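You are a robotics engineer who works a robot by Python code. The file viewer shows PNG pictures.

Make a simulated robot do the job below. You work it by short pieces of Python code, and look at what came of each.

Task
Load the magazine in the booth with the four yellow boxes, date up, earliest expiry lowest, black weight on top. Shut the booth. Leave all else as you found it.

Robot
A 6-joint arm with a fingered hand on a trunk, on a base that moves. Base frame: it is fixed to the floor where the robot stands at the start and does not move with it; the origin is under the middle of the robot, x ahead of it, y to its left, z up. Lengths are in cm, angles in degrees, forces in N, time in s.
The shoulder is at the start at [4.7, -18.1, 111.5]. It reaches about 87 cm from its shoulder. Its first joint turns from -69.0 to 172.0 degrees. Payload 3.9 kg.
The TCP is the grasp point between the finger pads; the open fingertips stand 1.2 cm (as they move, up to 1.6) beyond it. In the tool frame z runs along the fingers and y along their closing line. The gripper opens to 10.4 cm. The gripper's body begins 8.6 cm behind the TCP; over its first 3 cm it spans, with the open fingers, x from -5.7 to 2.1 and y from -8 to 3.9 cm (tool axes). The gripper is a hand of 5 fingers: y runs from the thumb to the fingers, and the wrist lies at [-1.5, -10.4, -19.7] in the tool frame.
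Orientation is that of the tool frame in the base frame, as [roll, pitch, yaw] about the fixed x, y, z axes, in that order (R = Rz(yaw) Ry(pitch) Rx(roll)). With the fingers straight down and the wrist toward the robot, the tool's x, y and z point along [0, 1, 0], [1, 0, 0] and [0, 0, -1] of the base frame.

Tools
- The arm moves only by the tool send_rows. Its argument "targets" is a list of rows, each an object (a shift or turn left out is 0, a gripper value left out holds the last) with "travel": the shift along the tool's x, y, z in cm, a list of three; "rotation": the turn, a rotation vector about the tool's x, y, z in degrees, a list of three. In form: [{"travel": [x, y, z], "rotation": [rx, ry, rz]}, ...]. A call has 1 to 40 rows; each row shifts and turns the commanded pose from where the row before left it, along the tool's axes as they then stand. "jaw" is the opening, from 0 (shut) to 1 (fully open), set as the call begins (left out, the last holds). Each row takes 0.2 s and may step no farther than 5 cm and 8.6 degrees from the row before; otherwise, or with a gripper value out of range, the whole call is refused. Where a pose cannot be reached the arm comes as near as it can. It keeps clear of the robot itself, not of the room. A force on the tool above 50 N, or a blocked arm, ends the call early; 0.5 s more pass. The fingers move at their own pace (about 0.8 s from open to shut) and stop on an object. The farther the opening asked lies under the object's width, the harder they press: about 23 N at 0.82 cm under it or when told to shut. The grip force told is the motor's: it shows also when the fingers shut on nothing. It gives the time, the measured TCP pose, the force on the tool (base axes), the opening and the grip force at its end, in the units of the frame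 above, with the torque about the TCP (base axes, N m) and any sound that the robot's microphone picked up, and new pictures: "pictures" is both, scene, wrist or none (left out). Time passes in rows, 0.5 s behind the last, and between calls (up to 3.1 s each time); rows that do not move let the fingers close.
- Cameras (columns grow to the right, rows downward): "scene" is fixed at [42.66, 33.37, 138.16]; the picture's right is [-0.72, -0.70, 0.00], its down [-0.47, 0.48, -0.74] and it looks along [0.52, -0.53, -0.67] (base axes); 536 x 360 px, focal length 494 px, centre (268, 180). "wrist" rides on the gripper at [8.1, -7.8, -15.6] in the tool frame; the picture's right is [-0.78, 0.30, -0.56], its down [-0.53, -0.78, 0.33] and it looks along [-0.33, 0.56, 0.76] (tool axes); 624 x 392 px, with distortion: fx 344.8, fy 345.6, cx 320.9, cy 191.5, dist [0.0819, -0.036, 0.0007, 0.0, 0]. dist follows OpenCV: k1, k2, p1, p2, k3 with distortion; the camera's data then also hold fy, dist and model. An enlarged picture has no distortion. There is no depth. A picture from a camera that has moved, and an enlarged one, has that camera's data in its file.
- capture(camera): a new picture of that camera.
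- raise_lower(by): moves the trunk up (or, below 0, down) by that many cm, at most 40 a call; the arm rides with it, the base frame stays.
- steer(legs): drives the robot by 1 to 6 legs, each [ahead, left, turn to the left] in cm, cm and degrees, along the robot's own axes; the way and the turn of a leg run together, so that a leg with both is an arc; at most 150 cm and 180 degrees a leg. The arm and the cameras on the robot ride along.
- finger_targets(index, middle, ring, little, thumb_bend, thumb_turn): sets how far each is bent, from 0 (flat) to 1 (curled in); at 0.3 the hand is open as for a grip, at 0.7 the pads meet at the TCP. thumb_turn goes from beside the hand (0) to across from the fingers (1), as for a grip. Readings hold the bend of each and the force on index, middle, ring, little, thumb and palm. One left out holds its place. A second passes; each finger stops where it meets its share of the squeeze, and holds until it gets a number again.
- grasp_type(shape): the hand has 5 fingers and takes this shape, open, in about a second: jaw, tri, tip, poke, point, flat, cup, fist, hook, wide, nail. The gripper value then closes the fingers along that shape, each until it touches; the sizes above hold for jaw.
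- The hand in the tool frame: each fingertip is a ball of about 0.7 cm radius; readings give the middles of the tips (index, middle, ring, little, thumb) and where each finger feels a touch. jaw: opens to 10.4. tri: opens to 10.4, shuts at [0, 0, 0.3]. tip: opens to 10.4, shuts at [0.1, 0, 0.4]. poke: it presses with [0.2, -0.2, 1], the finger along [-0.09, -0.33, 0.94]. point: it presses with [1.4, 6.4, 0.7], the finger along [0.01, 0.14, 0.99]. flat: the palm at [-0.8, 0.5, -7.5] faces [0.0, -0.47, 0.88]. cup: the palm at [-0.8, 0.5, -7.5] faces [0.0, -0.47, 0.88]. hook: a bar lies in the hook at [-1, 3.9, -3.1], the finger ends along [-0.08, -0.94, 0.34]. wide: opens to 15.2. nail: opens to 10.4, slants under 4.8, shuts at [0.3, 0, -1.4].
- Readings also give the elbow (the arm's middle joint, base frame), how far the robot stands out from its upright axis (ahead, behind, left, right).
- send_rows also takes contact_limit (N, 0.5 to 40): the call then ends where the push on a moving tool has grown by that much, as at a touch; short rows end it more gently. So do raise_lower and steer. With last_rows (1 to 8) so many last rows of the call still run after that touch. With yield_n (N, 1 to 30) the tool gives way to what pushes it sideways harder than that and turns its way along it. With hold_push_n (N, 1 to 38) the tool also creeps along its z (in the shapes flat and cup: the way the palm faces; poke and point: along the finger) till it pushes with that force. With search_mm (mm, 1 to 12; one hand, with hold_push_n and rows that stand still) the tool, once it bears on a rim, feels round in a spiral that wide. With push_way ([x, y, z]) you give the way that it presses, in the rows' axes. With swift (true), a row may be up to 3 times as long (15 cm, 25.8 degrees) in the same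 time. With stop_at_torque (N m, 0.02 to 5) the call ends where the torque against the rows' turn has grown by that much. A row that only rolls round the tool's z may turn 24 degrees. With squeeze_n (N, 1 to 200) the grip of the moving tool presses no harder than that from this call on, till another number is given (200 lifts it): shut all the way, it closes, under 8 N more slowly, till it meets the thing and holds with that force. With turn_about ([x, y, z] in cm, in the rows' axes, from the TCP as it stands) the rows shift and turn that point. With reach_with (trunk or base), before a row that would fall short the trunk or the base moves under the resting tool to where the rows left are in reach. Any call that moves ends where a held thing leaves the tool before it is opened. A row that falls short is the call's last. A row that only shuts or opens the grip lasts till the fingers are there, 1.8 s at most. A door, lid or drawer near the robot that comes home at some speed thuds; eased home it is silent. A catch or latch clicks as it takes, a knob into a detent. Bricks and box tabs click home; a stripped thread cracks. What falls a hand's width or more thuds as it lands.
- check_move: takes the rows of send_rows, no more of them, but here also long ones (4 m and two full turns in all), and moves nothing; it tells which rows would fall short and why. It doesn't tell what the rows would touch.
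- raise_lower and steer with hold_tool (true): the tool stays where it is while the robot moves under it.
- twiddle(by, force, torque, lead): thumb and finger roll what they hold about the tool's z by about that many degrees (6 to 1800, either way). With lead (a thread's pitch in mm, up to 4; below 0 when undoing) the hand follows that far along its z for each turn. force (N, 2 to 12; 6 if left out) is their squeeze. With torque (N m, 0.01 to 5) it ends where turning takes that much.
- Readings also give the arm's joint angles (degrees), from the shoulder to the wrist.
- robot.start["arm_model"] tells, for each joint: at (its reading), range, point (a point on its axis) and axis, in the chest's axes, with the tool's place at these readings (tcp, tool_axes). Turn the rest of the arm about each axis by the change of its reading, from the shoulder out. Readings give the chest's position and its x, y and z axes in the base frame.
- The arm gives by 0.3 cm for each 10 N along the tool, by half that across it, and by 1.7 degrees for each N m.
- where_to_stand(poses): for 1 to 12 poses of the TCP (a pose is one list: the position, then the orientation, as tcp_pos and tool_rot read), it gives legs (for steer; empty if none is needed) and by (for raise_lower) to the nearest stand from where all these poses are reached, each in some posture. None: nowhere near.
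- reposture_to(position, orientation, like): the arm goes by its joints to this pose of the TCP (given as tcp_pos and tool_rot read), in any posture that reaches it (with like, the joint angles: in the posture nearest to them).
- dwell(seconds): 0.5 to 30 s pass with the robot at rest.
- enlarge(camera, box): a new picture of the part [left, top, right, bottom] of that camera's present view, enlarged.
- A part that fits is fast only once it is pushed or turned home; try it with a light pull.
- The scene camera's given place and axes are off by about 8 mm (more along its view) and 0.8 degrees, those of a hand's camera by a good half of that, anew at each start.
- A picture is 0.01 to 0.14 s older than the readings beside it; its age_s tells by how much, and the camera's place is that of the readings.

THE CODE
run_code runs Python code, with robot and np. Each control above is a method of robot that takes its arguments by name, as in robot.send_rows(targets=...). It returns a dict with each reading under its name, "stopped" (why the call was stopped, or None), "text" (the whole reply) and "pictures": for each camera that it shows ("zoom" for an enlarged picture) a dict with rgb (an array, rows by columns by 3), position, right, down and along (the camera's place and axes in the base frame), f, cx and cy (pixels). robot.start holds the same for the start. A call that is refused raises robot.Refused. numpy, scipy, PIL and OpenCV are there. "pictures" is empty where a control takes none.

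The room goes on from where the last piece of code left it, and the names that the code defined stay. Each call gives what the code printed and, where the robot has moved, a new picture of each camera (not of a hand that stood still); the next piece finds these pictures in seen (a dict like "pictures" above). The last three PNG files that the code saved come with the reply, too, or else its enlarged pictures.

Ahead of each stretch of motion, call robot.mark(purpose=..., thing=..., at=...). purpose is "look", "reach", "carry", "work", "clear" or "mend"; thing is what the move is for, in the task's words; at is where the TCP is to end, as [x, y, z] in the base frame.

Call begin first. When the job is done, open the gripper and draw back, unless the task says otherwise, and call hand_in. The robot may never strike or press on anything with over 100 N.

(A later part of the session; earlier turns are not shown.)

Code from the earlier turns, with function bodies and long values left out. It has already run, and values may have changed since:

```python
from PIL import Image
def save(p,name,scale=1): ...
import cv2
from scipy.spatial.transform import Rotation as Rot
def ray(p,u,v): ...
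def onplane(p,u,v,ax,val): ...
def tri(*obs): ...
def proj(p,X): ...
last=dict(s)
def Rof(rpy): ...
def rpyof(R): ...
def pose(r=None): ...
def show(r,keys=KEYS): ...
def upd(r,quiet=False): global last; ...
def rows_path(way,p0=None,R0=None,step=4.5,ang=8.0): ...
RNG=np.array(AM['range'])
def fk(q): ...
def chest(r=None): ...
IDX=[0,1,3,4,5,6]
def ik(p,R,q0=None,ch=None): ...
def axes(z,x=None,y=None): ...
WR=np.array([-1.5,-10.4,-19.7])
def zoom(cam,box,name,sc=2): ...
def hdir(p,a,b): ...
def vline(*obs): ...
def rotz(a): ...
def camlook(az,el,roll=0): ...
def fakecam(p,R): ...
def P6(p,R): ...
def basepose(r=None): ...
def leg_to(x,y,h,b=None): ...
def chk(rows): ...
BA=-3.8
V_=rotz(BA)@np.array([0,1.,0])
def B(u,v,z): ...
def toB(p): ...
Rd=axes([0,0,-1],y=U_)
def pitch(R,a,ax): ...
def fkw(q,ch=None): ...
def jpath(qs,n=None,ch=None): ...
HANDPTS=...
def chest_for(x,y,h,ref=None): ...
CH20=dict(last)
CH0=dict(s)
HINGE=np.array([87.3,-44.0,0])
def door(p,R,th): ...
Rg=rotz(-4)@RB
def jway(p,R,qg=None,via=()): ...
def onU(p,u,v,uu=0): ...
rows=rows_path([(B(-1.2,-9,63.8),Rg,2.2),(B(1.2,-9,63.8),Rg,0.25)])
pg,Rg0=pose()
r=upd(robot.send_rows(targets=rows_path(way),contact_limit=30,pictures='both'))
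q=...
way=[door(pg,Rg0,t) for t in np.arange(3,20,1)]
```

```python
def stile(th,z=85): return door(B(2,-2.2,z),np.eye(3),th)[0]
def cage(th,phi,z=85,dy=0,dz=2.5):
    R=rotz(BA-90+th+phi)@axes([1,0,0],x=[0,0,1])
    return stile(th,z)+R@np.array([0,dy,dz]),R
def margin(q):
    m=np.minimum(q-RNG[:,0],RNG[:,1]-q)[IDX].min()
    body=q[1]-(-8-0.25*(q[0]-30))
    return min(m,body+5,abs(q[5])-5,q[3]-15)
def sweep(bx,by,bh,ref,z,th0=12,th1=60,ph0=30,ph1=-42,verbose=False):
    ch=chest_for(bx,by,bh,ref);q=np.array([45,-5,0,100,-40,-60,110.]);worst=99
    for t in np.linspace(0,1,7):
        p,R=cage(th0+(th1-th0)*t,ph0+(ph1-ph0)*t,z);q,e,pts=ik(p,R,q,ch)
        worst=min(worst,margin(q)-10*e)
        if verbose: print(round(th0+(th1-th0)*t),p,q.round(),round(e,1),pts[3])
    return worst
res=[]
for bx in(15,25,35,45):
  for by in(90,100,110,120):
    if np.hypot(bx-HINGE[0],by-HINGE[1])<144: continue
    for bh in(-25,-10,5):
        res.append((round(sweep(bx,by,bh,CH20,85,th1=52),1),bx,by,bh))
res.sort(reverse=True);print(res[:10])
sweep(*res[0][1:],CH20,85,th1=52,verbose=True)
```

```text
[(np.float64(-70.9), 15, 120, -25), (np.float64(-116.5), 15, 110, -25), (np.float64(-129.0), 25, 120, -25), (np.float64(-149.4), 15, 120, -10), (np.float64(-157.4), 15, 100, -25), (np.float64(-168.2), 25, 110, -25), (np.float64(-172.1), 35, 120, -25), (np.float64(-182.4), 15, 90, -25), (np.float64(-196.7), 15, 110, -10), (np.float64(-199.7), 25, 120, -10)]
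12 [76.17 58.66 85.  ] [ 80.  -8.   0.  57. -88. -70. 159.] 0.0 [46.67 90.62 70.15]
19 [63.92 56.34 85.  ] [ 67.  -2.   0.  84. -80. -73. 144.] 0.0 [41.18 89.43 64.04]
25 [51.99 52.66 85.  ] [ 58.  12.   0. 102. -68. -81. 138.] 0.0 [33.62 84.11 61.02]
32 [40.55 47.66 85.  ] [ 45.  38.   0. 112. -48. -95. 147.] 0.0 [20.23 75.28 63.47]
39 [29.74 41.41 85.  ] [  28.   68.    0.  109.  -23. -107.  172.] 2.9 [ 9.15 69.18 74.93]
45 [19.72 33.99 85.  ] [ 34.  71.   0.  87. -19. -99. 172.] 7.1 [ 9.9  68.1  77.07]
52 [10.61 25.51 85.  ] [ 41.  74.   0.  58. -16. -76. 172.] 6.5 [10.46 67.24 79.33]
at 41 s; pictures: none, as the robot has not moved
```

```python
robot.mark(purpose='work',thing='booth door',at=[float(x) for x in door(pg,Rg0,13.5)[0]])
ts=[2.4,3,3.8,4.7,5.6,6.5,7.4,8.3,9.2,10.1,11,11.8,12.5,13,13.3,13.5]
way=[door(pg,Rg0,t) for t in ts]
rows=rows_path(way)
if chk(rows):
    r=upd(robot.send_rows(targets=rows,pictures='both'));print(r.get('touch'))
```

```text
stopped : None
  time : 44.2
  tcp_pos : [71.64, 53.59, 63.72]
  tool_rot : [-89.9, -0.6, -84.3]
  contact_force : [0.4, 4.2, 0.2]
  wrist_torque : [-0.12, 0.11, 0.25]
  width : 2.97
  finger_force : 22.2
  finger forces : [11.7, 6.5, 4.7, 6.7, 21.0, 0.0]
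  joint angles : [33.4, 22.8, 0.0, 129.3, 41.9, -79.0, 168.7]
  elbow : [27.77, 64.64, 57.33]
  robot x, y, heading : [25.26, 100.67, -27.5]
  trunk travel left (down, up) : [-2.5, 43.2]
  chest position : [33.65, 96.18, 89.02]
  + touch : [[0.6, 1.9, 0.42], [-1.09, 1.88, 0.4], [-2.74, 1.86, 0.08], [-4.38, 1.89, -0.74], [-0.01, -2.09, 0.31]]
  + joints allow a turn about the tool's z of : [0.0, -20.0]
[[0.6, 1.9, 0.42], [-1.09, 1.88, 0.4], [-2.74, 1.86, 0.08], [-4.38, 1.89, -0.74], [-0.01, -2.09, 0.31]]
at 44 s; pictures: scene, wrist
```

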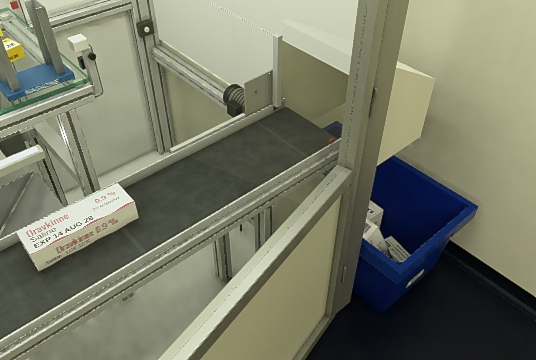

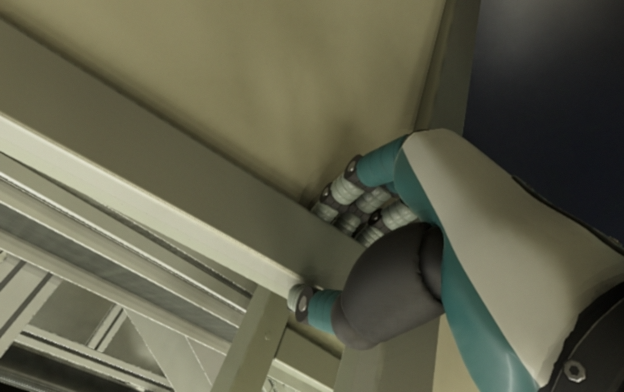

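```python
Zs=zoom('scene',[60,150,360,360],'za.png')
def legpath(b,h,leg,n=20):
    out=[]
    for t in np.linspace(0,1,n+1):
        th=leg[2]*t;k=np.sinc(np.radians(th/2)/np.pi)
        out.append((b+(rotz(h+th/2)@np.array([leg[0]*t,leg[1]*t,0])*k)[:2],h+th))
    return out
def doorco(P,th):
    "r along the door from the hinge, n inward from the outer face"
    d=np.array(P)[:2]-HINGE[:2];a=np.radians(BA+90+th)
    return d@np.array([np.cos(a),np.sin(a)]),d@np.array([np.sin(a),-np.cos(a)])-0.4
OUT=np.array([[0.7,1.1],[2.5,.6],[3.6,-.6],[5.2,-3],[5,-5],[4.5,-7.5],[3.9,-9],[3.5,-11],[1.5,-13],[0,-15],[-2,-17.5],[-5,-21],[-1.5,1],[-4,-3],[-6.5,-7],[-11,-15]])
Rrel=rotz(-35)@axes([1,0,0],x=[0,0,1]);prel=np.array([62,-18,88.])-Rrel@WR;print('prel',prel)
q,e,pts=ik(prel,Rrel,[60,-12,0,100,-70,-70,130],chest_for(0,0,0,CH20));print(q,e,pts[3])
def simulate(stands,th):
    for a,b_ in zip(stands[:-1],stands[1:]):
        leg=leg_to(*b_,b=(np.array(a[:2],float),a[2]));print('leg',np.round(leg,1))
        for i,(bb,hh) in enumerate(legpath(np.array(a[:2],float),a[2],leg,40)):
            P=[np.r_[bb,0]+rotz(hh)@(prel+Rrel@np.array([0,y,z])) for y,z in OUT];c=None
            for it in range(400):
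                hit=[(k,)+doorco(p,th) for k,p in enumerate(P)]
                hit=[x for x in hit if x[1]<107.6 and x[2]<(4 if x[1]>103.4 else 2.3)]
                if not hit: break
                c=hit[0];th+=0.05
            if i%8==0: print('  base',bb.round(),round(hh),'th',round(th,1),'tcp r,n',np.round(doorco(P[0],th),1),'contact',None if c is None else (c[0],round(c[1])),'max u',round(max(toB(p)[0] for p in P),1))
def stand_for(th,r,n,h):
    a=np.radians(BA+90+th);P=HINGE[:2]+r*np.array([np.cos(a),np.sin(a)])+(n+0.4)*np.array([np.sin(a),-np.cos(a)])
    return tuple(np.round(P-(rotz(h)@prel)[:2],1))+(h,)
ST=[stand_for(13.5,114,13,-20),stand_for(13.5,99,10,-30),stand_for(48,99,7,-47),stand_for(82,97,4,-62)];print(ST)
simulate(ST,13.5)
```

```text
prel [ 72.17 -37.82  89.5 ]
[ 75.04  -1.57   0.    79.4  -80.56 -75.98 141.83] 2.9064866258726055e-14 [ 39.58 -17.02  67.37]
[(np.float64(26.4), np.float64(130.9), -20), (np.float64(37.3), np.float64(124.2), -30), (np.float64(2.0), np.float64(110.7), -47), (np.float64(-7.2), np.float64(61.6), -62)]
leg [ 12.7  -1.5 -10. ]
  base [ 26. 131.] -20 th 13.5 tcp r,n [112.8  12.8] contact None max u -12.2
  base [ 29. 130.] -22 th 13.5 tcp r,n [109.7  12.4] contact None max u -11.8
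  base [ 31. 128.] -24 th 13.5 tcp r,n [106.7  11.9] contact None max u -11.6
  base [ 33. 127.] -26 th 13.5 tcp r,n [103.7  11.2] contact None max u -11.5
  base [ 35. 126.] -28 th 13.5 tcp r,n [100.7  10.5] contact None max u -11.3
  base [ 37. 124.] -30 th 13.7 tcp r,n [97.7 10. ] contact (5, 105) max u -10.9
leg [-19.3 -32.7 -17. ]
  base [ 37. 124.] -30 th 13.7 tcp r,n [97.7 10. ] contact None max u -10.9
  base [ 31. 121.] -33 th 19.8 tcp r,n [93.4  8.1] contact (7, 105) max u -20.3
  base [ 24. 118.] -37 th 26.5 tcp r,n [91.2  6.5] contact (3, 96) max u -30.1
  base [ 17. 115.] -40 th 33.8 tcp r,n [91.3  5.6] contact (3, 96) max u -40.2
  base [  9. 113.] -44 th 40.6 tcp r,n [93.9  4.6] contact (3, 100) max u -50.6
  base [  2. 111.] -47 th 47.7 tcp r,n [98.6  5.2] contact (3, 105) max u -61.3
leg [ 34.7 -36.1 -15. ]
  base [  2. 111.] -47 th 47.7 tcp r,n [98.6  5.2] contact None max u -61.3
  base [  1. 101.] -50 th 53.3 tcp r,n [94.2  3.2] contact (1, 96) max u -64.6
  base [-0. 91.] -53 th 60.4 tcp r,n [91.8  2.9] contact (1, 94) max u -68.6
  base [-2. 81.] -56 th 67.8 tcp r,n [91.6  2.6] contact (1, 93) max u -73.1
  base [-4. 71.] -59 th 74.9 tcp r,n [93.6  2.3] contact (0, 94) max u -78.3
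  base [-7. 62.] -62 th 81.7 tcp r,n [97.6  2.3] contact (0, 98) max u -84.0
at 44 s; pictures: za.png
```

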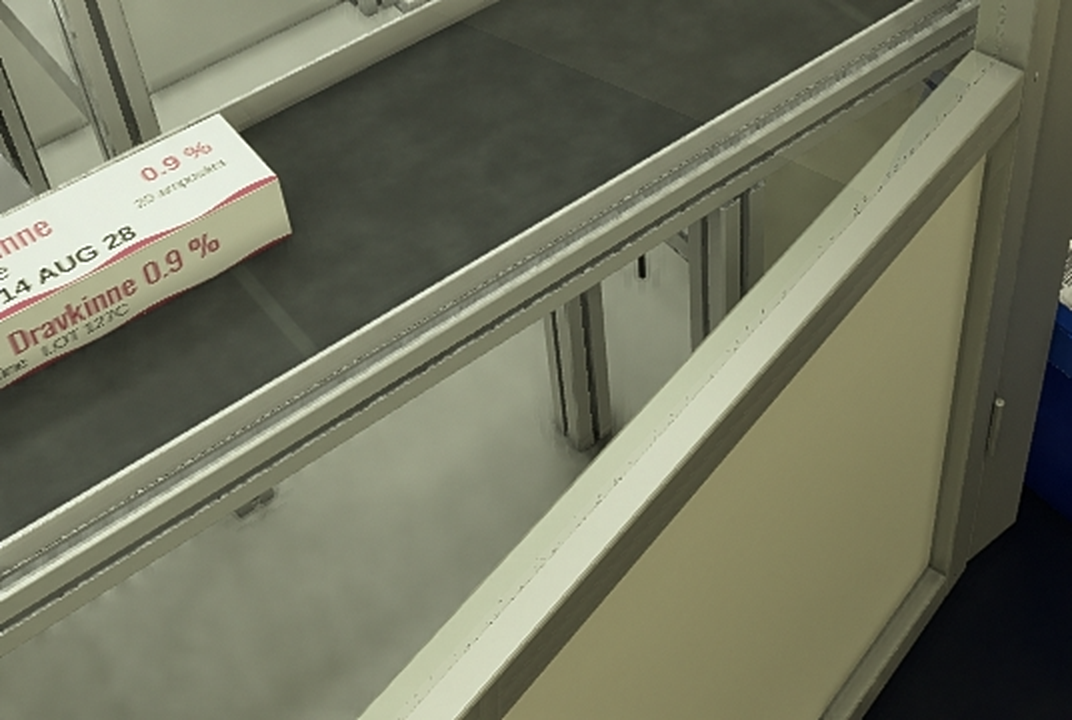

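```python
p0,R0=pose()
tg=p0-5.5*R0[:,2]
rows=rows_path([(p0,R0),(p0-0.01*R0[:,2],R0),(tg,R0,2)])
print(ik(tg,R0)[:2])
if chk(rows):
    robot.mark(purpose='clear',thing='booth door',at=[float(x) for x in tg])
    r=upd(robot.send_rows(targets=rows,jaw=0.58))
    Rrel=rotz(-33)@axes([1,0,0],x=[0,0,1]);prel=np.array([68,-17,88.])-Rrel@WR;print('prel',prel,ik(prel,Rrel,[60,-12,0,100,-70,-70,130],chest_for(0,0,0,CH20))[:2])
    ST=[(17,132,-20),stand_for(13.5,96,10.5,-30),stand_for(48,94,5,-52),stand_for(82,95,3.5,-72)];print(ST)
    simulate(ST,13.5)
```

```text
(array([ 21.68,  39.15,   0.  , 133.02,  48.46, -63.15, 172.  ]), 2.0533683437996446)
would fall short: row 4, 5 (row 4: joint 6 at its end (1 is at the shoulder); short by 1.5 cm and 0.0 degrees; another posture of the arm reaches the last pose; with reach_with the robot looks for a place from which the rows are in reach)
at 44 s; pictures: scene, wrist
```

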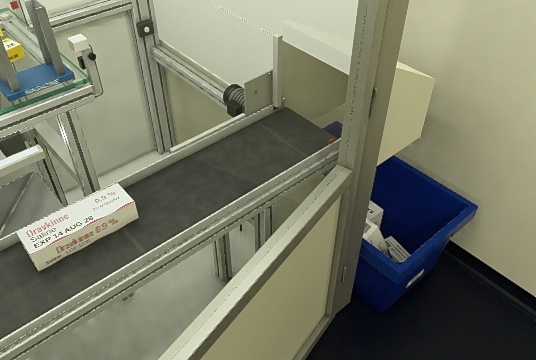

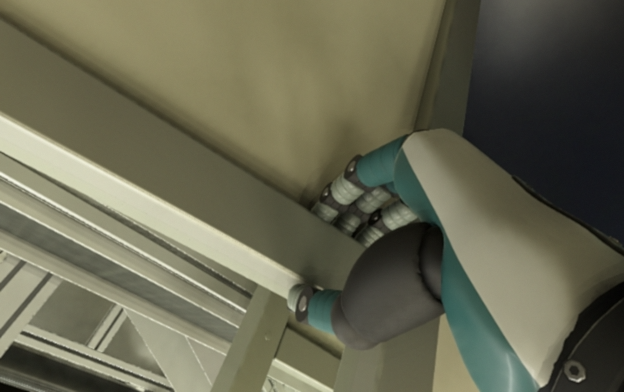

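```python
def rloc(R,v): return R@Rot.from_rotvec(np.radians(v)).as_matrix()
tg=p0-6.5*R0[:,2]+np.array([0,0,4])
Rt=rloc(R0,[0,0,-28])
print(ik(tg,Rt)[:2],ik(tg,rloc(R0,[0,0,28]))[:2])
rows=[{'travel':[0,0,0]}]*2+rows_path([(p0-2.3*R0[:,2],rloc(R0,[0,0,-2]),1.2),(tg,Rt,2)])
if chk(rows):
    robot.mark(purpose='clear',thing='booth door',at=[float(x) for x in tg])
    r=upd(robot.send_rows(targets=rows,jaw=0.6))
Rrel=rotz(-33)@axes([1,0,0],x=[0,0,1]);prel=np.array([68,-17,88.])-Rrel@WR;print('prel',prel,ik(prel,Rrel,[60,-12,0,100,-70,-70,130],chest_for(0,0,0,CH20))[:2])
ST=[(17,132,-20),stand_for(13.5,96,10.5,-30),stand_for(48,94,5,-52),stand_for(82,95,3.5,-72)];print(ST)
simulate(ST,13.5)
```

```text
(array([ 19.35,  32.24,   0.  , 142.27,  23.97, -68.9 , 161.21]), 3.184752410558224e-11) (array([  7.55, 103.1 ,   0.  , 130.92, 123.1 , -11.18, 172.  ]), 0.14395738059261864)
  stopped : None
  time : 48.8
  tcp_pos : [65.19, 52.64, 67.52]
  tool_rot : [-89.4, -28.6, -85.0]
  contact_force : [-0.7, -0.4, 0.4]
  wrist_torque : [0.02, -0.03, 0.01]
  width : 6.31
  finger_force : 0.1
  finger forces : [0.0, 0.0, 0.1, 0.0, 0.0, 0.0]
  joint angles : [19.5, 31.4, 0.0, 142.2, 23.4, -68.8, 160.9]
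  elbow : [19.54, 63.71, 58.96]
  robot x, y, heading : [25.26, 100.67, -27.5]
  trunk travel left (down, up) : [-2.5, 43.2]
  chest position : [33.62, 96.16, 89.09]
  + joints allow a turn about the tool's z of : [0.0, -40.0]
prel [ 78.86 -36.45  89.5 ] (array([ 83.72,  -2.21,   0.  ,  60.59, -82.7 , -73.3 , 152.  ]), 2.0023061748697924e-14)
[(17, 132, -20), (np.float64(31.8), np.float64(123.5), -30), (np.float64(5.8), np.float64(111.7), -52), (np.float64(5.4), np.float64(65.5), -72)]
leg [ 17.   -1.5 -10. ]
  base [ 17. 132.] -20 th 13.5 tcp r,n [113.3  10.3] contact None max u -14.8
  base [ 20. 131.] -22 th 13.5 tcp r,n [109.6  10.5] contact None max u -13.7
  base [ 23. 129.] -24 th 13.5 tcp r,n [105.9  10.6] contact None max u -12.7
  base [ 26. 127.] -26 th 13.5 tcp r,n [102.2  10.6] contact None max u -11.8
  base [ 29. 125.] -28 th 13.6 tcp r,n [98.5 10.5] contact None max u -11.0
  base [ 32. 124.] -30 th 13.6 tcp r,n [94.8 10.3] contact None max u -10.2
leg [-12.  -26.1 -22. ]
  base [ 32. 124.] -30 th 13.6 tcp r,n [94.8 10.3] contact None max u -10.2
  base [ 27. 120.] -34 th 19.1 tcp r,n [89.5  7.4] contact (4, 95) max u -18.9
  base [ 22. 118.] -39 th 26.5 tcp r,n [86.5  6.5] contact (3, 91) max u -28.0
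  base [ 17. 115.] -43 th 34.1 tcp r,n [86.2  5.5] contact (3, 91) max u -37.6
  base [ 11. 113.] -48 th 41.3 tcp r,n [88.7  4.4] contact (3, 94) max u -47.6
  base [  6. 112.] -52 th 47.8 tcp r,n [93.6  3.5] contact (2, 97) max u -58.0
leg [ 40.8 -22.2 -20. ]
  base [  6. 112.] -52 th 47.8 tcp r,n [93.6  3.5] contact None max u -58.0
  base [  7. 102.] -56 th 54.4 tcp r,n [89.7  3.1] contact (1, 91) max u -61.0
  base [ 8. 93.] -60 th 61.5 tcp r,n [87.9  2.8] contact (1, 90) max u -64.6
  base [ 7. 84.] -64 th 68.7 tcp r,n [88.4  2.5] contact (1, 90) max u -69.1
  base [ 7. 75.] -68 th 75.6 tcp r,n [91.1  2.3] contact (0, 91) max u -74.3
  base [ 5. 65.] -72 th 81.9 tcp r,n [95.8  2.3] contact (0, 96) max u -80.2
at 49 s; pictures: scene, wrist
```

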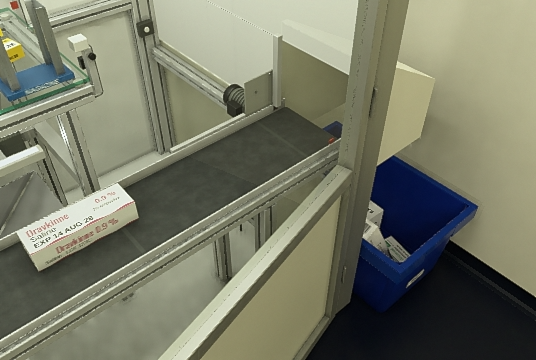

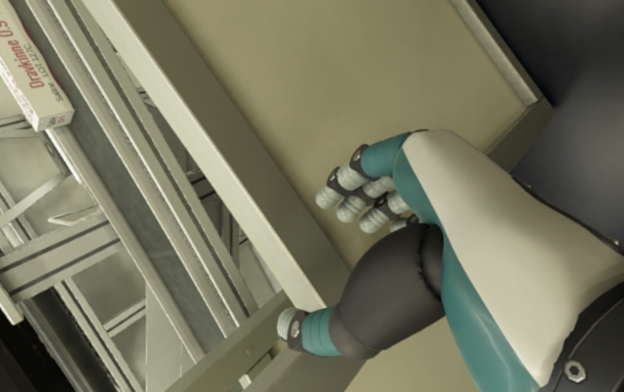

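```python
def rel2w(p,R):
    b,h=basepose();return np.r_[b,0]+rotz(h)@p,rotz(h)@R
robot.mark(purpose='reach',thing='booth door',at=[80,51,89.5])
r=upd(robot.steer(legs=[leg_to(18,133,-19.5)]),True);print(r['tcp_pos'],r['robot x, y, heading'],r.get('cut short'))
pt,Rt=rel2w(prel,Rrel)
way=jway(pt,Rt,[80,-2,0,60,-80,-73,150])
edge=door(B(2,-2,0),np.eye(3),13.5)[0]
print(len(way),'min dist to stile',min(np.linalg.norm((p+R@h_-edge)[:2]) for p,R in way for h_ in HANDPTS),'max u',max(toB(p+R@h_)[0] for p,R in way for h_ in HANDPTS))
rows=rows_path(way,step=5,ang=8.5)
if chk(rows):
    r=upd(robot.send_rows(targets=rows,jaw=0.05,pictures='wrist'))
    W7=r['pictures']['wrist'];save(W7,'w1.png',2)
```

```text
[64.2, 90.52, 67.57] [17.69, 132.77, -19.2] None
17 min dist to stile 2.3525953325194284 max u -10.352575372415108
  stopped : None
  time : 55.7
  tcp_pos : [79.78, 71.93, 89.48]
  tool_rot : [99.5, -89.9, 28.0]
  contact_force : [-0.7, 0.4, -1.3]
  wrist_torque : [0.01, -0.01, -0.01]
  width : 0.46
  finger_force : 0.0
  finger forces : [0.0, 0.1, 0.1, 0.0, 0.1, 0.0]
  joint angles : [83.6, -2.6, 0.0, 61.9, -82.9, -73.4, 150.9]
  elbow : [52.14, 102.72, 71.39]
  robot x, y, heading : [17.69, 132.77, -19.2]
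  trunk travel left (down, up) : [-2.5, 43.2]
  chest position : [27.14, 129.15, 89.13]
  + joints allow a turn about the tool's z of : [40.0, -120.0]
at 56 s; pictures: scene, wrist, w1.png
```

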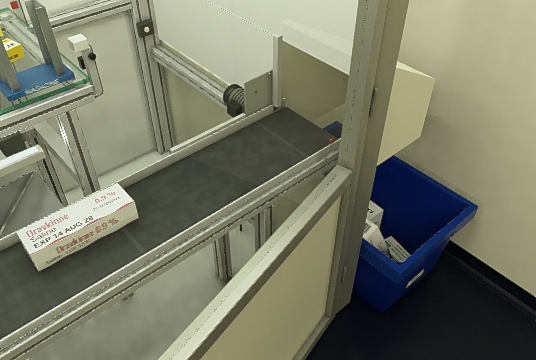

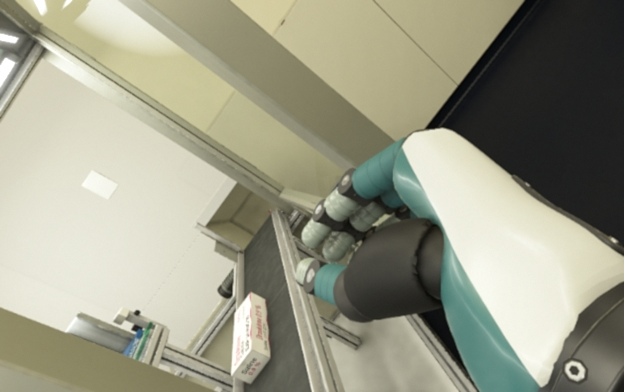

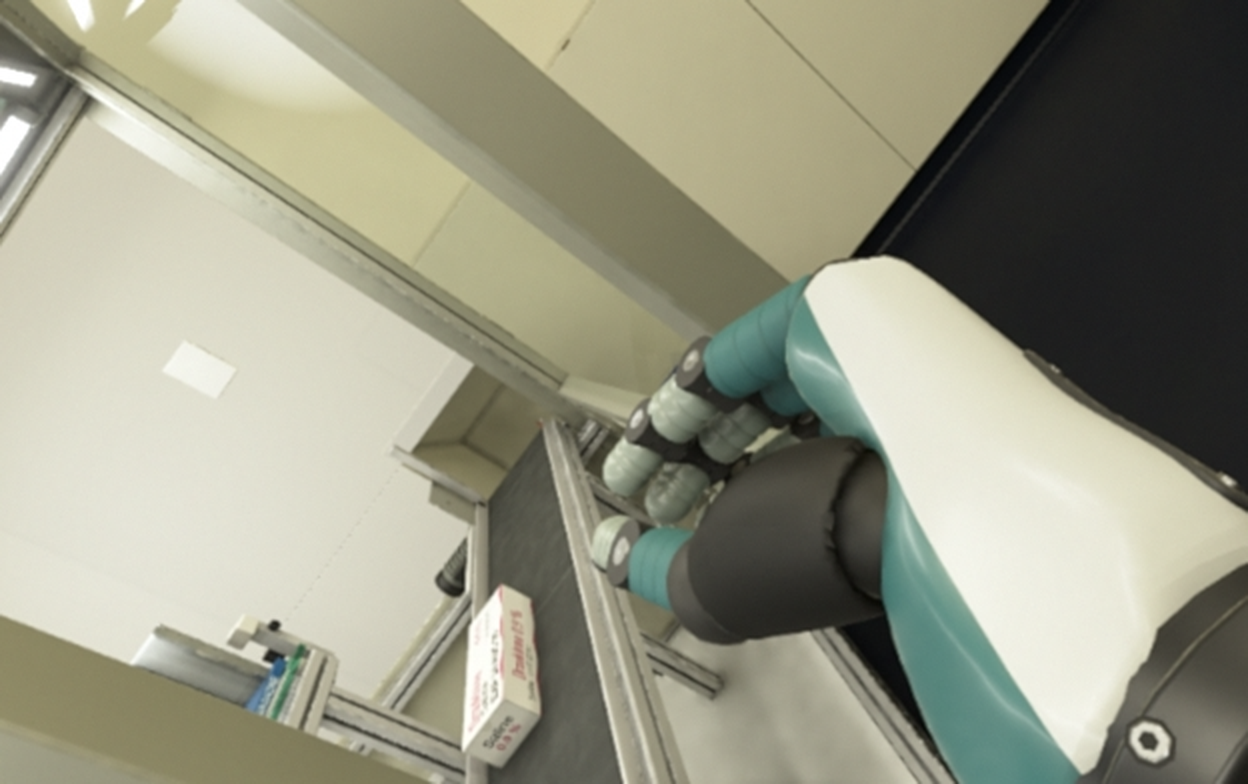

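```python
def drawon(p,pts,name,sc=2,col=(255,0,0)):
    im=cv2.resize(p['rgb'],None,fx=sc,fy=sc,interpolation=cv2.INTER_CUBIC).copy()
    for u,v in proj(p,pts):
        if np.isfinite(u) and abs(u)<5000 and abs(v)<5000: cv2.circle(im,(int((u+.5)*sc),int((v+.5)*sc)),2,col,-1)
    Image.fromarray(im).save(name)
pts=[door(B(uu,-0.2,z),np.eye(3),13.5)[0] for uu in(0,4) for z in range(60,125,3)]
drawon(W7,pts,'w1.png')
print('wall',onplane(W7,1080/2,0,2,0),onplane(W7,880/2,255/2,2,0))
print('sill',toB(onplane(W7,835/2,625/2,2,0)),toB(onplane(W7,965/2,784/2,2,0)),toB(onplane(W7,812/2,632/2,2,4)))
```

```text
wall [-67.01 -77.91   0.  ] [ 13.08 -84.71   0.  ]
sill [  6.2  -80.36   0.  ] [  6.23 -43.92   0.  ] [  9.44 -79.47   4.  ]
at 56 s; pictures: w1.png
```

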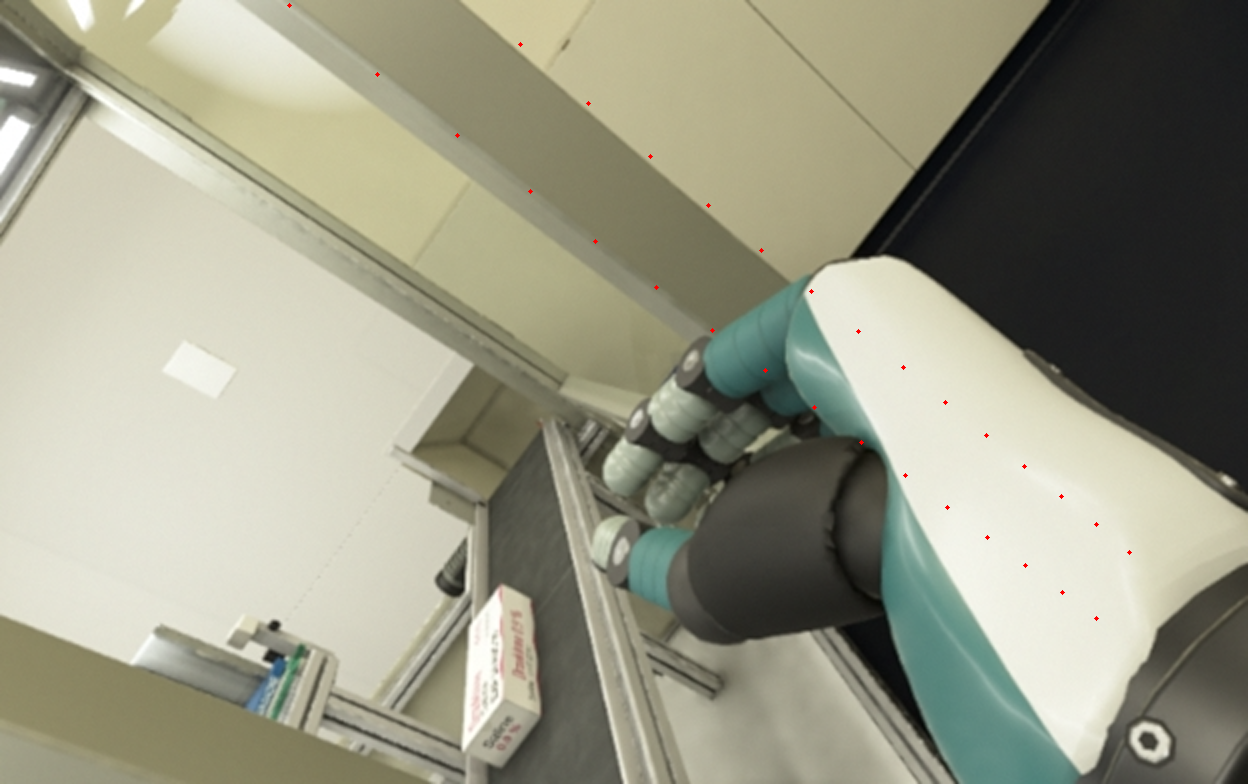

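```python
def legs_through(stands):
    b,h=basepose();L=[]
    for x,y,hh in stands:
        L.append(leg_to(x,y,hh,b=(b,h)));b,h=np.array([x,y],float),hh
    return L
ST=[stand_for(13.5,97,11.5,-30),stand_for(48,94,5,-52),stand_for(82,95,3.5,-72)]
b,h=basepose();simulate([(b[0],b[1],h)]+ST,13.5)
robot.mark(purpose='work',thing='booth door',at=[-4.9,-20.8,89.5])
r=upd(robot.steer(legs=legs_through(ST[:2])))
W8=robot.capture(camera='wrist')['pictures']['wrist']
```

```text
leg [ 17.   -1.2 -10.5]
  base [ 18. 133.] -20 th 13.5 tcp r,n [114.4  11.7] contact None max u -13.7
  base [ 21. 131.] -22 th 13.5 tcp r,n [110.6  11.8] contact None max u -12.6
  base [ 24. 130.] -24 th 13.5 tcp r,n [106.9  11.9] contact None max u -11.7
  base [ 27. 128.] -26 th 13.5 tcp r,n [103.2  11.8] contact None max u -10.9
  base [ 30. 126.] -28 th 13.5 tcp r,n [99.4 11.5] contact None max u -10.2
  base [ 33. 125.] -30 th 13.5 tcp r,n [95.7 11.1] contact None max u -9.5
leg [-11.8 -27.5 -22. ]
  base [ 33. 125.] -30 th 13.5 tcp r,n [95.7 11.1] contact None max u -9.5
  base [ 28. 121.] -34 th 18.6 tcp r,n [90.3  7.5] contact (4, 96) max u -18.3
  base [ 22. 118.] -39 th 26.1 tcp r,n [87.   6.5] contact (3, 91) max u -27.5
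  base [ 17. 116.] -43 th 33.8 tcp r,n [86.4  5.5] contact (3, 92) max u -37.2
  base [ 12. 113.] -48 th 41.1 tcp r,n [88.7  4.4] contact (3, 94) max u -47.4
  base [  6. 112.] -52 th 47.8 tcp r,n [93.6  3.5] contact (2, 97) max u -58.0
leg [ 40.8 -22.2 -20. ]
  base [  6. 112.] -52 th 47.8 tcp r,n [93.6  3.5] contact None max u -58.0
  base [  7. 102.] -56 th 54.4 tcp r,n [89.7  3.1] contact (1, 91) max u -61.0
  base [ 8. 93.] -60 th 61.5 tcp r,n [87.9  2.8] contact (1, 90) max u -64.6
  base [ 7. 84.] -64 th 68.7 tcp r,n [88.4  2.5] contact (1, 90) max u -69.1
  base [ 7. 75.] -68 th 75.6 tcp r,n [91.1  2.3] contact (0, 91) max u -74.3
  base [ 5. 65.] -72 th 81.9 tcp r,n [95.8  2.3] contact (0, 96) max u -80.2
  stopped : None
  time : 70.4
  tcp_pos : [24.94, 26.78, 89.52]
  tool_rot : [62.9, -89.9, 31.9]
  contact_force : [0.4, -0.3, 0.0]
  wrist_torque : [-0.01, 0.0, -0.02]
  width : 0.46
  finger_force : 0.1
  finger forces : [0.0, 0.1, 0.0, 0.0, 0.1, 0.0]
  joint angles : [83.5, -2.6, 0.0, 62.0, -82.9, -73.5, 150.9]
  elbow : [18.27, 67.9, 71.59]
  robot x, y, heading : [5.8, 111.29, -52.1]
  trunk travel left (down, up) : [-2.5, 43.2]
  chest position : [11.67, 103.43, 89.17]
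at 70 s; pictures: scene, wrist
```

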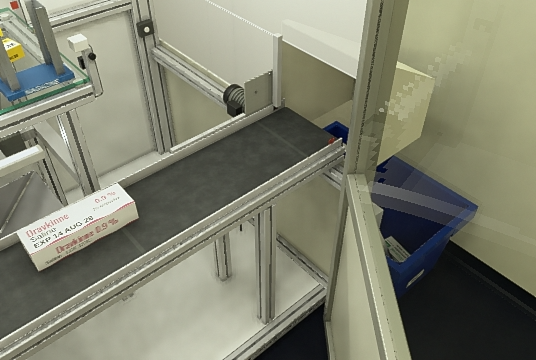

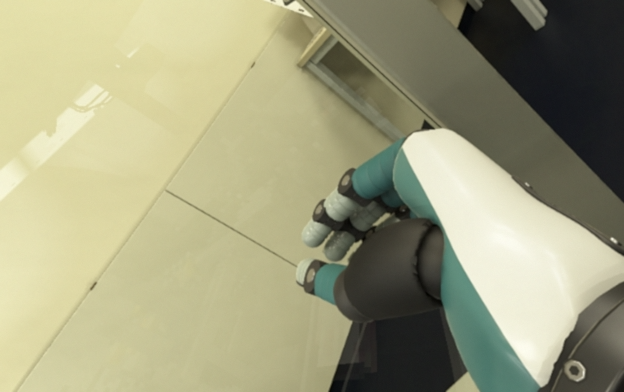

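```python
r=upd(robot.steer(legs=legs_through(ST[2:])))
S3=r['pictures']['scene'];save(S3,'s1.png',2.3)
for nm,P in dict(mar=[146,21,85],jun=[153,3,85],jan=[167,2.5,85],w=[177,8,86]).items():
    print(nm,toB(P))
    for t in(0,30,55,75):
        for yaw in(0,):
            print('  ',t,robot.where_to_stand(poses=[P6(P,pitch(Rd,-t,V_))])['text'].replace('\n',' '))
```

```text
stopped : None
  time : 89.6
  tcp_pos : [-3.84, -20.42, 89.23]
  tool_rot : [110.8, -89.8, -35.1]
  contact_force : [0.2, -0.1, 0.0]
  wrist_torque : [0.01, 0.02, 0.0]
  width : 0.43
  finger_force : 0.1
  finger forces : [0.0, 0.0, 0.0, 0.1, 0.0, 0.0]
  joint angles : [83.5, -2.6, 0.0, 62.0, -82.9, -73.5, 150.9]
  elbow : [3.24, 20.63, 71.29]
  robot x, y, heading : [5.86, 65.82, -71.1]
  trunk travel left (down, up) : [-2.5, 43.2]
  chest position : [8.62, 56.32, 89.06]
mar [ 53.89 -38.81  85.  ]
   0 legs: [[52.5, 45.0, 0.0], [0.0, 0.0, 90.0]] by: 0.0
   30 legs: [[37.5, 52.5, 0.0], [0.0, 0.0, 60.0]] by: 0.0
   55 legs: [[30.0, 52.5, 0.0], [0.0, 0.0, 60.0]] by: 0.0
   75 legs: [[30.0, 52.5, 0.0], [0.0, 0.0, 60.0]] by: 0.0
jun [ 62.07 -56.31  85.  ]
   0 legs: None by: None
   30 legs: [[52.5, 45.0, 0.0], [0.0, 0.0, 90.0]] by: 0.0
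   55 legs: [[52.5, 45.0, 0.0], [0.0, 0.0, 90.0]] by: 0.0
   75 legs: [[52.5, 45.0, 0.0], [0.0, 0.0, 90.0]] by: 0.0
jan [ 76.07 -55.88  85.  ]
   0 legs: None by: None
   30 legs: None by: None
   55 legs: None by: None
   75 legs: None by: None
w [ 85.68 -49.73  86.  ]
   0 legs: None by: None
   30 legs: None by: None
   55 legs: None by: None
   75 legs: None by: None
at 90 s; pictures: scene, wrist, s1.png
```

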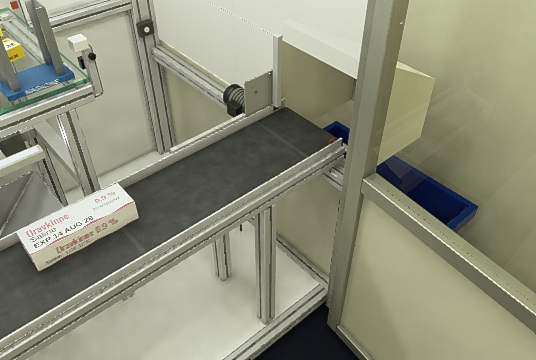

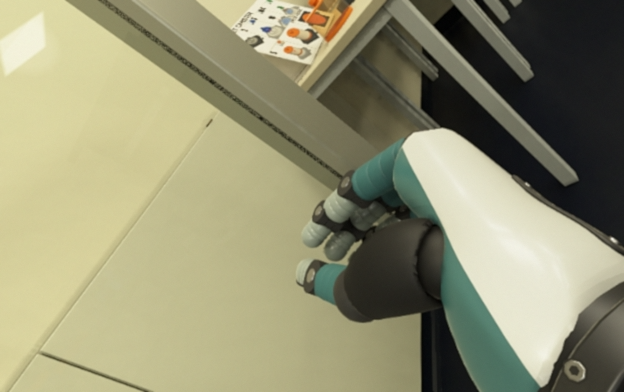

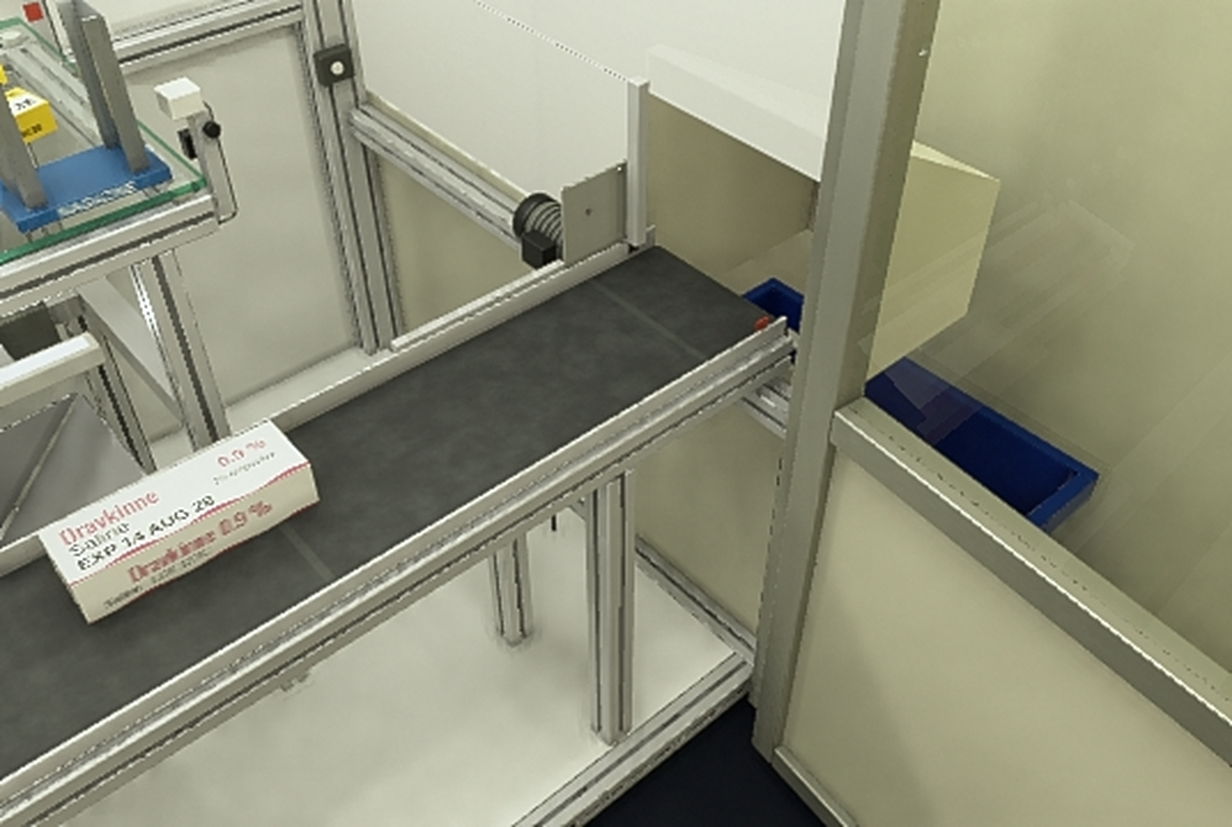

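```python
def stand_of(ans):
    if ans.get('legs') is None: return None
    b,h=basepose()
    for leg in ans['legs']:
        b,h=legpath(b,h,leg,1)[-1]
    pb=toB(np.r_[b,0]);return (round(pb[0],1),round(pb[1],1),round(h-BA),ans['by'])
import time
t0=time.time()
for v in(-25,-40,-50):
    for u in(62,66,70,74,78,82):
        out=[]
        for yaw in(0,-20):
            R=rotz(yaw)@pitch(Rd,-50,V_)
            out.append(stand_of(robot.where_to_stand(poses=[P6(B(u,v,88),R)])))
        print(v,u,out)
print(time.time()-t0)
from scipy.optimize import minimize
def negreach(x):
    q=np.zeros(7);q[IDX]=x;a,_,pts=fk(q);return -np.linalg.norm(a-pts[1])
m=minimize(negreach,[90,10,10,0,-10,0],bounds=RNG[IDX]);print(m.x,m.fun)
print(last['stands out'])
```

```text
-25 62 [(np.float64(-26.1), np.float64(-17.9), 23, 10.0), (np.float64(-26.1), np.float64(-17.9), 23, 10.0)]
-25 66 [(np.float64(-26.1), np.float64(-17.9), 23, 10.0), (np.float64(-26.1), np.float64(-17.9), 23, 10.0)]
-25 70 [(np.float64(-26.1), np.float64(-17.9), 23, 10.0), None]
-25 74 [None, None]
-25 78 [None, None]
-25 82 [None, None]
-40 62 [(np.float64(-30.1), np.float64(-27.7), 23, 0.0), (np.float64(-27.2), np.float64(-34.7), 23, 0.0)]
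-40 66 [(np.float64(-27.2), np.float64(-34.7), 23, 0.0), (np.float64(-27.2), np.float64(-34.7), 23, 0.0)]
-40 70 [(np.float64(-27.2), np.float64(-34.7), 23, 0.0), (np.float64(-27.2), np.float64(-34.7), 23, 0.0)]
-40 74 [(np.float64(-27.2), np.float64(-34.7), 23, 0.0), None]
-40 78 [None, None]
-40 82 [None, None]
-50 62 [(np.float64(-27.2), np.float64(-34.7), 23, 0.0), (np.float64(-27.2), np.float64(-34.7), 23, 0.0)]
-50 66 [(np.float64(-27.2), np.float64(-34.7), 23, 0.0), (np.float64(-27.2), np.float64(-34.7), 23, 0.0)]
-50 70 [(np.float64(-27.2), np.float64(-34.7), 23, 0.0), (np.float64(-27.2), np.float64(-34.7), 23, 0.0)]
-50 74 [(np.float64(-27.2), np.float64(-34.7), 23, 0.0), None]
-50 78 [None, None]
-50 82 [None, None]
18.654298543930054
[  90.09   10.03   19.11   89.97   -0.06 -113.17] -87.15766208171999
[80.7, 30.4, 29.0, 39.5]
at 90 s; pictures: scene, wrist
```

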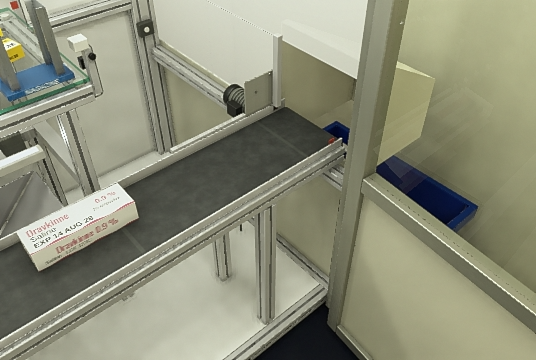

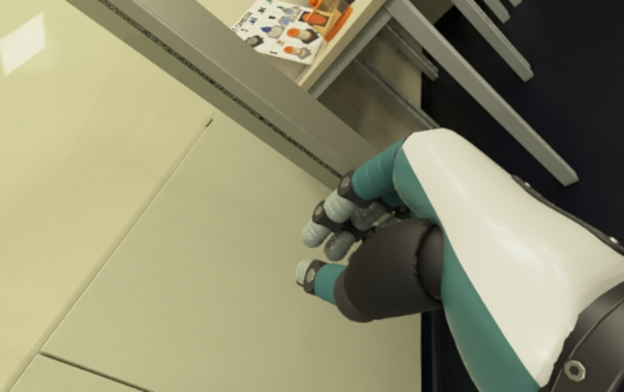

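```python
# hand mask of the wrist picture (closed hand), rough polygon in 624x392
from matplotlib.path import Path as MPath
```

```text
Traceback (most recent call last):
  File "code41", line 3, in <module>
    from matplotlib.path import Path as MPath
ModuleNotFoundError: No module named 'matplotlib'
at 90 s; pictures: none, as the robot has not moved
```

```python
POLY=np.array([[440,125],[400,135],[345,170],[298,232],[292,275],[335,318],[440,320],[470,392],[624,392],[624,235],[515,172]],np.float32)
def visible(c,P):
    P=np.atleast_2d(P);uv=proj(c,P);z=(P-c['position'])@c['along']
    return [bool(zz>5 and 8<u<616 and 8<v<384 and cv2.pointPolygonTest(POLY,(float(u),float(v)),False)<0) for (u,v),zz in zip(uv,z)]
ch0=chest_for(0,0,0,CH20)
ring=np.array([[30*np.cos(a),30*np.sin(a),12] for a in np.radians(np.arange(-110,61,17))])
rng=np.random.default_rng(0);best=[]
qa=np.array(last['joint angles']);qb=np.array([70,10,0,100,0,-70,10.])
for i in range(6000):
    q=np.array([rng.uniform(40,100),rng.uniform(-5,30),0,rng.uniform(30,110),rng.uniform(-90,90),rng.uniform(-112,-60),rng.uniform(-60,150)])
    p,R,pts=fkw(q,ch0);c=fakecam(p,R);n=sum(visible(c,ring))
    if n>=len(ring)-1: best.append((np.abs(q-qa).max()+np.abs(q-qb).max(),n,q.round(),p.round(),c['position'].round()))
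best.sort(key=lambda x:x[0])
for x in best[:8]: print(x)
print(len(best))
```

```text
(np.float64(218.56357972560033), 11, array([  56.,   23.,    0.,   31.,   35., -105.,  111.]), array([ 43., -36.,  28.]), array([ 54., -50.,  35.]))
(np.float64(219.1902971565191), 10, array([  68.,    3.,    0.,   35.,   16., -108.,   -3.]), array([ 51., -20.,  37.]), array([ 63., -16.,  51.]))
(np.float64(220.30336723394802), 11, array([  45.,   14.,    0.,   45.,   55., -110.,   92.]), array([ 40., -17.,  28.]), array([ 53., -31.,  30.]))
(np.float64(222.32407294418468), 11, array([  56.,   28.,    0.,   39.,   48., -111.,  -10.]), array([ 40., -37.,  36.]), array([ 53., -40.,  50.]))
(np.float64(225.2166510071813), 10, array([  46.,   22.,    0.,   65.,   55., -111.,   98.]), array([ 49., -26.,  35.]), array([ 61., -38.,  43.]))
(np.float64(232.52259664408587), 11, array([  40.,   17.,    0.,   41.,   43., -103.,  117.]), array([ 34., -26.,  21.]), array([ 44., -42.,  25.]))
(np.float64(232.62739266741363), 11, array([  49.,   26.,    0.,   32.,   68., -105.,   92.]), array([ 42., -28.,  30.]), array([ 51., -46.,  31.]))
7
at 90 s; pictures: none, as the robot has not moved
```

```python
print('door angle',[ (t,np.round(proj(S3,door(B(4,-75,65.6),np.eye(3),t)[0])[0]*2.3)) for t in(80,82,84,86,88)])
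Rc=rotz(-38)@axes([0,0,-1],y=[1,0,0]);wc=np.array([40,-32,120.]);pc=wc-Rc@WR
qc,e,pts=ik(pc,Rc,[90,20,0,90,0,-90,0],chest_for(0,0,0,CH20));print(pc,qc,e,pts[3])
pw,Rw=rel2w(pc,Rc)
way=jway(pw,Rw,qc);print(len(way),'min n to door',[round(min(doorco(p+R@h_,82)[1] for h_ in HANDPTS),1) for p,R in way])
rows=rows_path(way,step=5,ang=8.5);print(chk(rows))
tgt=B(-42,-40,0);leg=leg_to(tgt[0],tgt[1],45+BA);print(leg)
b,h=basepose()
for bb,hh in legpath(b,h,leg,10):
    P=[np.r_[bb,0]+rotz(hh)@(pc+Rc@h_) for h_ in HANDPTS]
    print(bb.round(),round(hh),'hand n',round(min(doorco(p,82)[1] for p in P)),'base n',round(doorco(bb,82)[1]),'tcp',toB(np.r_[bb,0]+rotz(hh)@pc).round())
```

```text
door angle [(80, array([1063.,  615.])), (82, array([1074.,  610.])), (84, array([1085.,  605.])), (86, array([1095.,  599.])), (88, array([1105.,  594.]))]
[ 49.12 -37.22 100.3 ] [ 102.26   -3.64    0.    107.04  -62.27 -115.    -16.99] 13.548321064578548 [ 45.84 -15.82  81.69]
18 min n to door [np.float64(3.5), np.float64(4.4), np.float64(5.4), np.float64(6.6), np.float64(8.0), np.float64(8.9), np.float64(10.0), np.float64(11.0), np.float64(12.0), np.float64(13.0), np.float64(14.1), np.float64(15.1), np.float64(16.2), np.float64(17.3), np.float64(18.4), np.float64(19.5), np.float64(20.6), np.float64(21.8)]
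True
[62.75900240420008, -31.604004932718475, 112.49508918827202]
[ 6. 66.] -71 hand n 22 base n 90 tcp [-104.  -63.  100.]
[ 6. 59.] -60 hand n 14 base n 84 tcp [-92. -72. 100.]
[ 7. 52.] -49 hand n 9 base n 77 tcp [-79. -78. 100.]
[ 9. 45.] -38 hand n 7 base n 71 tcp [-64. -82. 100.]
[13. 39.] -26 hand n 8 base n 66 tcp [-49. -83. 100.]
[17. 34.] -15 hand n 13 base n 62 tcp [-34. -80. 100.]
[23. 30.] -4 hand n 20 base n 59 tcp [-20. -75. 100.]
[29. 27.] 7 hand n 31 base n 57 tcp [ -7. -67. 100.]
[36. 25.] 19 hand n 43 base n 57 tcp [  4. -57. 100.]
[43. 25.] 30 hand n 58 base n 58 tcp [ 13. -45. 100.]
[50. 26.] 41 hand n 73 base n 61 tcp [ 19. -32. 100.]
at 90 s; pictures: scene, wrist
```

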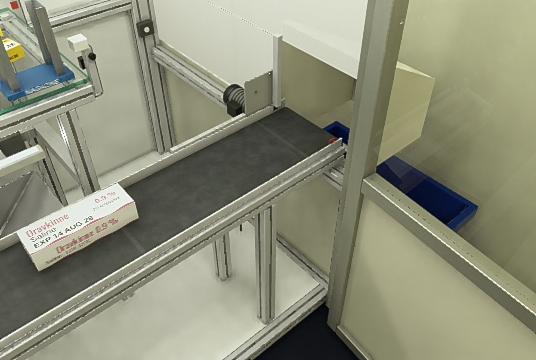

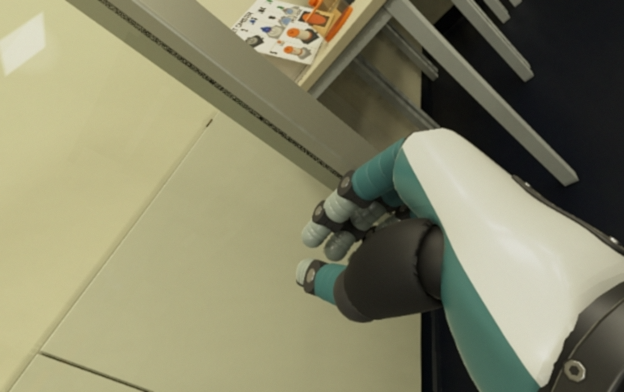

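```python
def down(yaw,tilt=0): 
    "fingers down, y toward yaw (deg, world), tilted forward by tilt"
    return rotz(yaw)@pitch(axes([0,0,-1],y=[1,0,0]),-tilt,[0,1,0])
Rc=down(-40,15);wc=np.array([44,-38,105.]);pc=wc-Rc@WR
qc,e,pts=ik(pc,Rc,[90,20,0,90,0,-90,0],chest_for(0,0,0,CH20));print(pc,qc,e,pts[3])
print(ik(pc+[0,0,23],Rc,qc,chest_for(0,0,0,CH0))[:2])
pw,Rw=rel2w(pc,Rc)
way=jway(pw,Rw,qc);print(len(way),'min n to door',[round(min(doorco(p+R@h_,82)[1] for h_ in HANDPTS),1) for p,R in way][::3])
rows=rows_path(way,step=5,ang=8.5);print(chk(rows))
ST=[(22,55,-12),tuple(B(-42,-40,0)[:2])+(45+BA,)]
b,h=basepose()
for leg in legs_through(ST):
  print(leg)
  for bb,hh in legpath(b,h,leg,6):
    P=[np.r_[bb,0]+rotz(hh)@(pc+Rc@h_) for h_ in HANDPTS]
    print(bb.round(),round(hh),'hand n',round(min(doorco(p,82)[1] for p in P)),'base n',round(doorco(bb,82)[1]),'tcp',toB(np.r_[bb,0]+rotz(hh)@pc).round())
  b,h=bb,hh
```

```text
[ 56.57 -46.59  88.66] [  72.88   52.77    0.    120.4    26.84 -115.     40.48] 1.8595721572936217 [ 29.54 -44.27  75.58]
(array([  69.53,   26.46,    0.  ,   94.8 ,   -5.24, -109.35,   18.08]), 2.020704745792874e-14)
26 min n to door [np.float64(2.3), np.float64(1.7), np.float64(2.1), np.float64(2.1), np.float64(2.4), np.float64(3.2), np.float64(4.8), np.float64(7.3), np.float64(10.7)]
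True
[20.137652298589224, 2.7621931937180793, 59.295089188272016]
[ 6. 66.] -71 hand n 12 base n 90 tcp [-110.  -73.   89.]
[ 8. 63.] -61 hand n 9 base n 88 tcp [-96. -79.  89.]
[10. 60.] -52 hand n 7 base n 86 tcp [-81. -82.  89.]
[12. 58.] -42 hand n 8 base n 84 tcp [-66. -82.  89.]
[15. 57.] -32 hand n 12 base n 83 tcp [-51. -80.  89.]
[19. 56.] -22 hand n 19 base n 83 tcp [-36. -75.  89.]
[22. 55.] -12 hand n 28 base n 83 tcp [-23. -67.  89.]
[20.801893907251785, -36.30668827498177, 53.2]
[22. 55.] -12 hand n 28 base n 83 tcp [-23. -67.  89.]
[25. 49.] -3 hand n 32 base n 77 tcp [-12. -65.  89.]
[28. 43.] 6 hand n 37 base n 72 tcp [ -2. -62.  89.]
[33. 37.] 15 hand n 44 base n 68 tcp [  8. -56.  89.]
[38. 33.] 23 hand n 53 base n 65 tcp [ 17. -50.  89.]
[44. 29.] 32 hand n 62 base n 62 tcp [ 25. -42.  89.]
[50. 26.] 41 hand n 72 base n 61 tcp [ 31. -33.  89.]
at 90 s; pictures: scene, wrist
```

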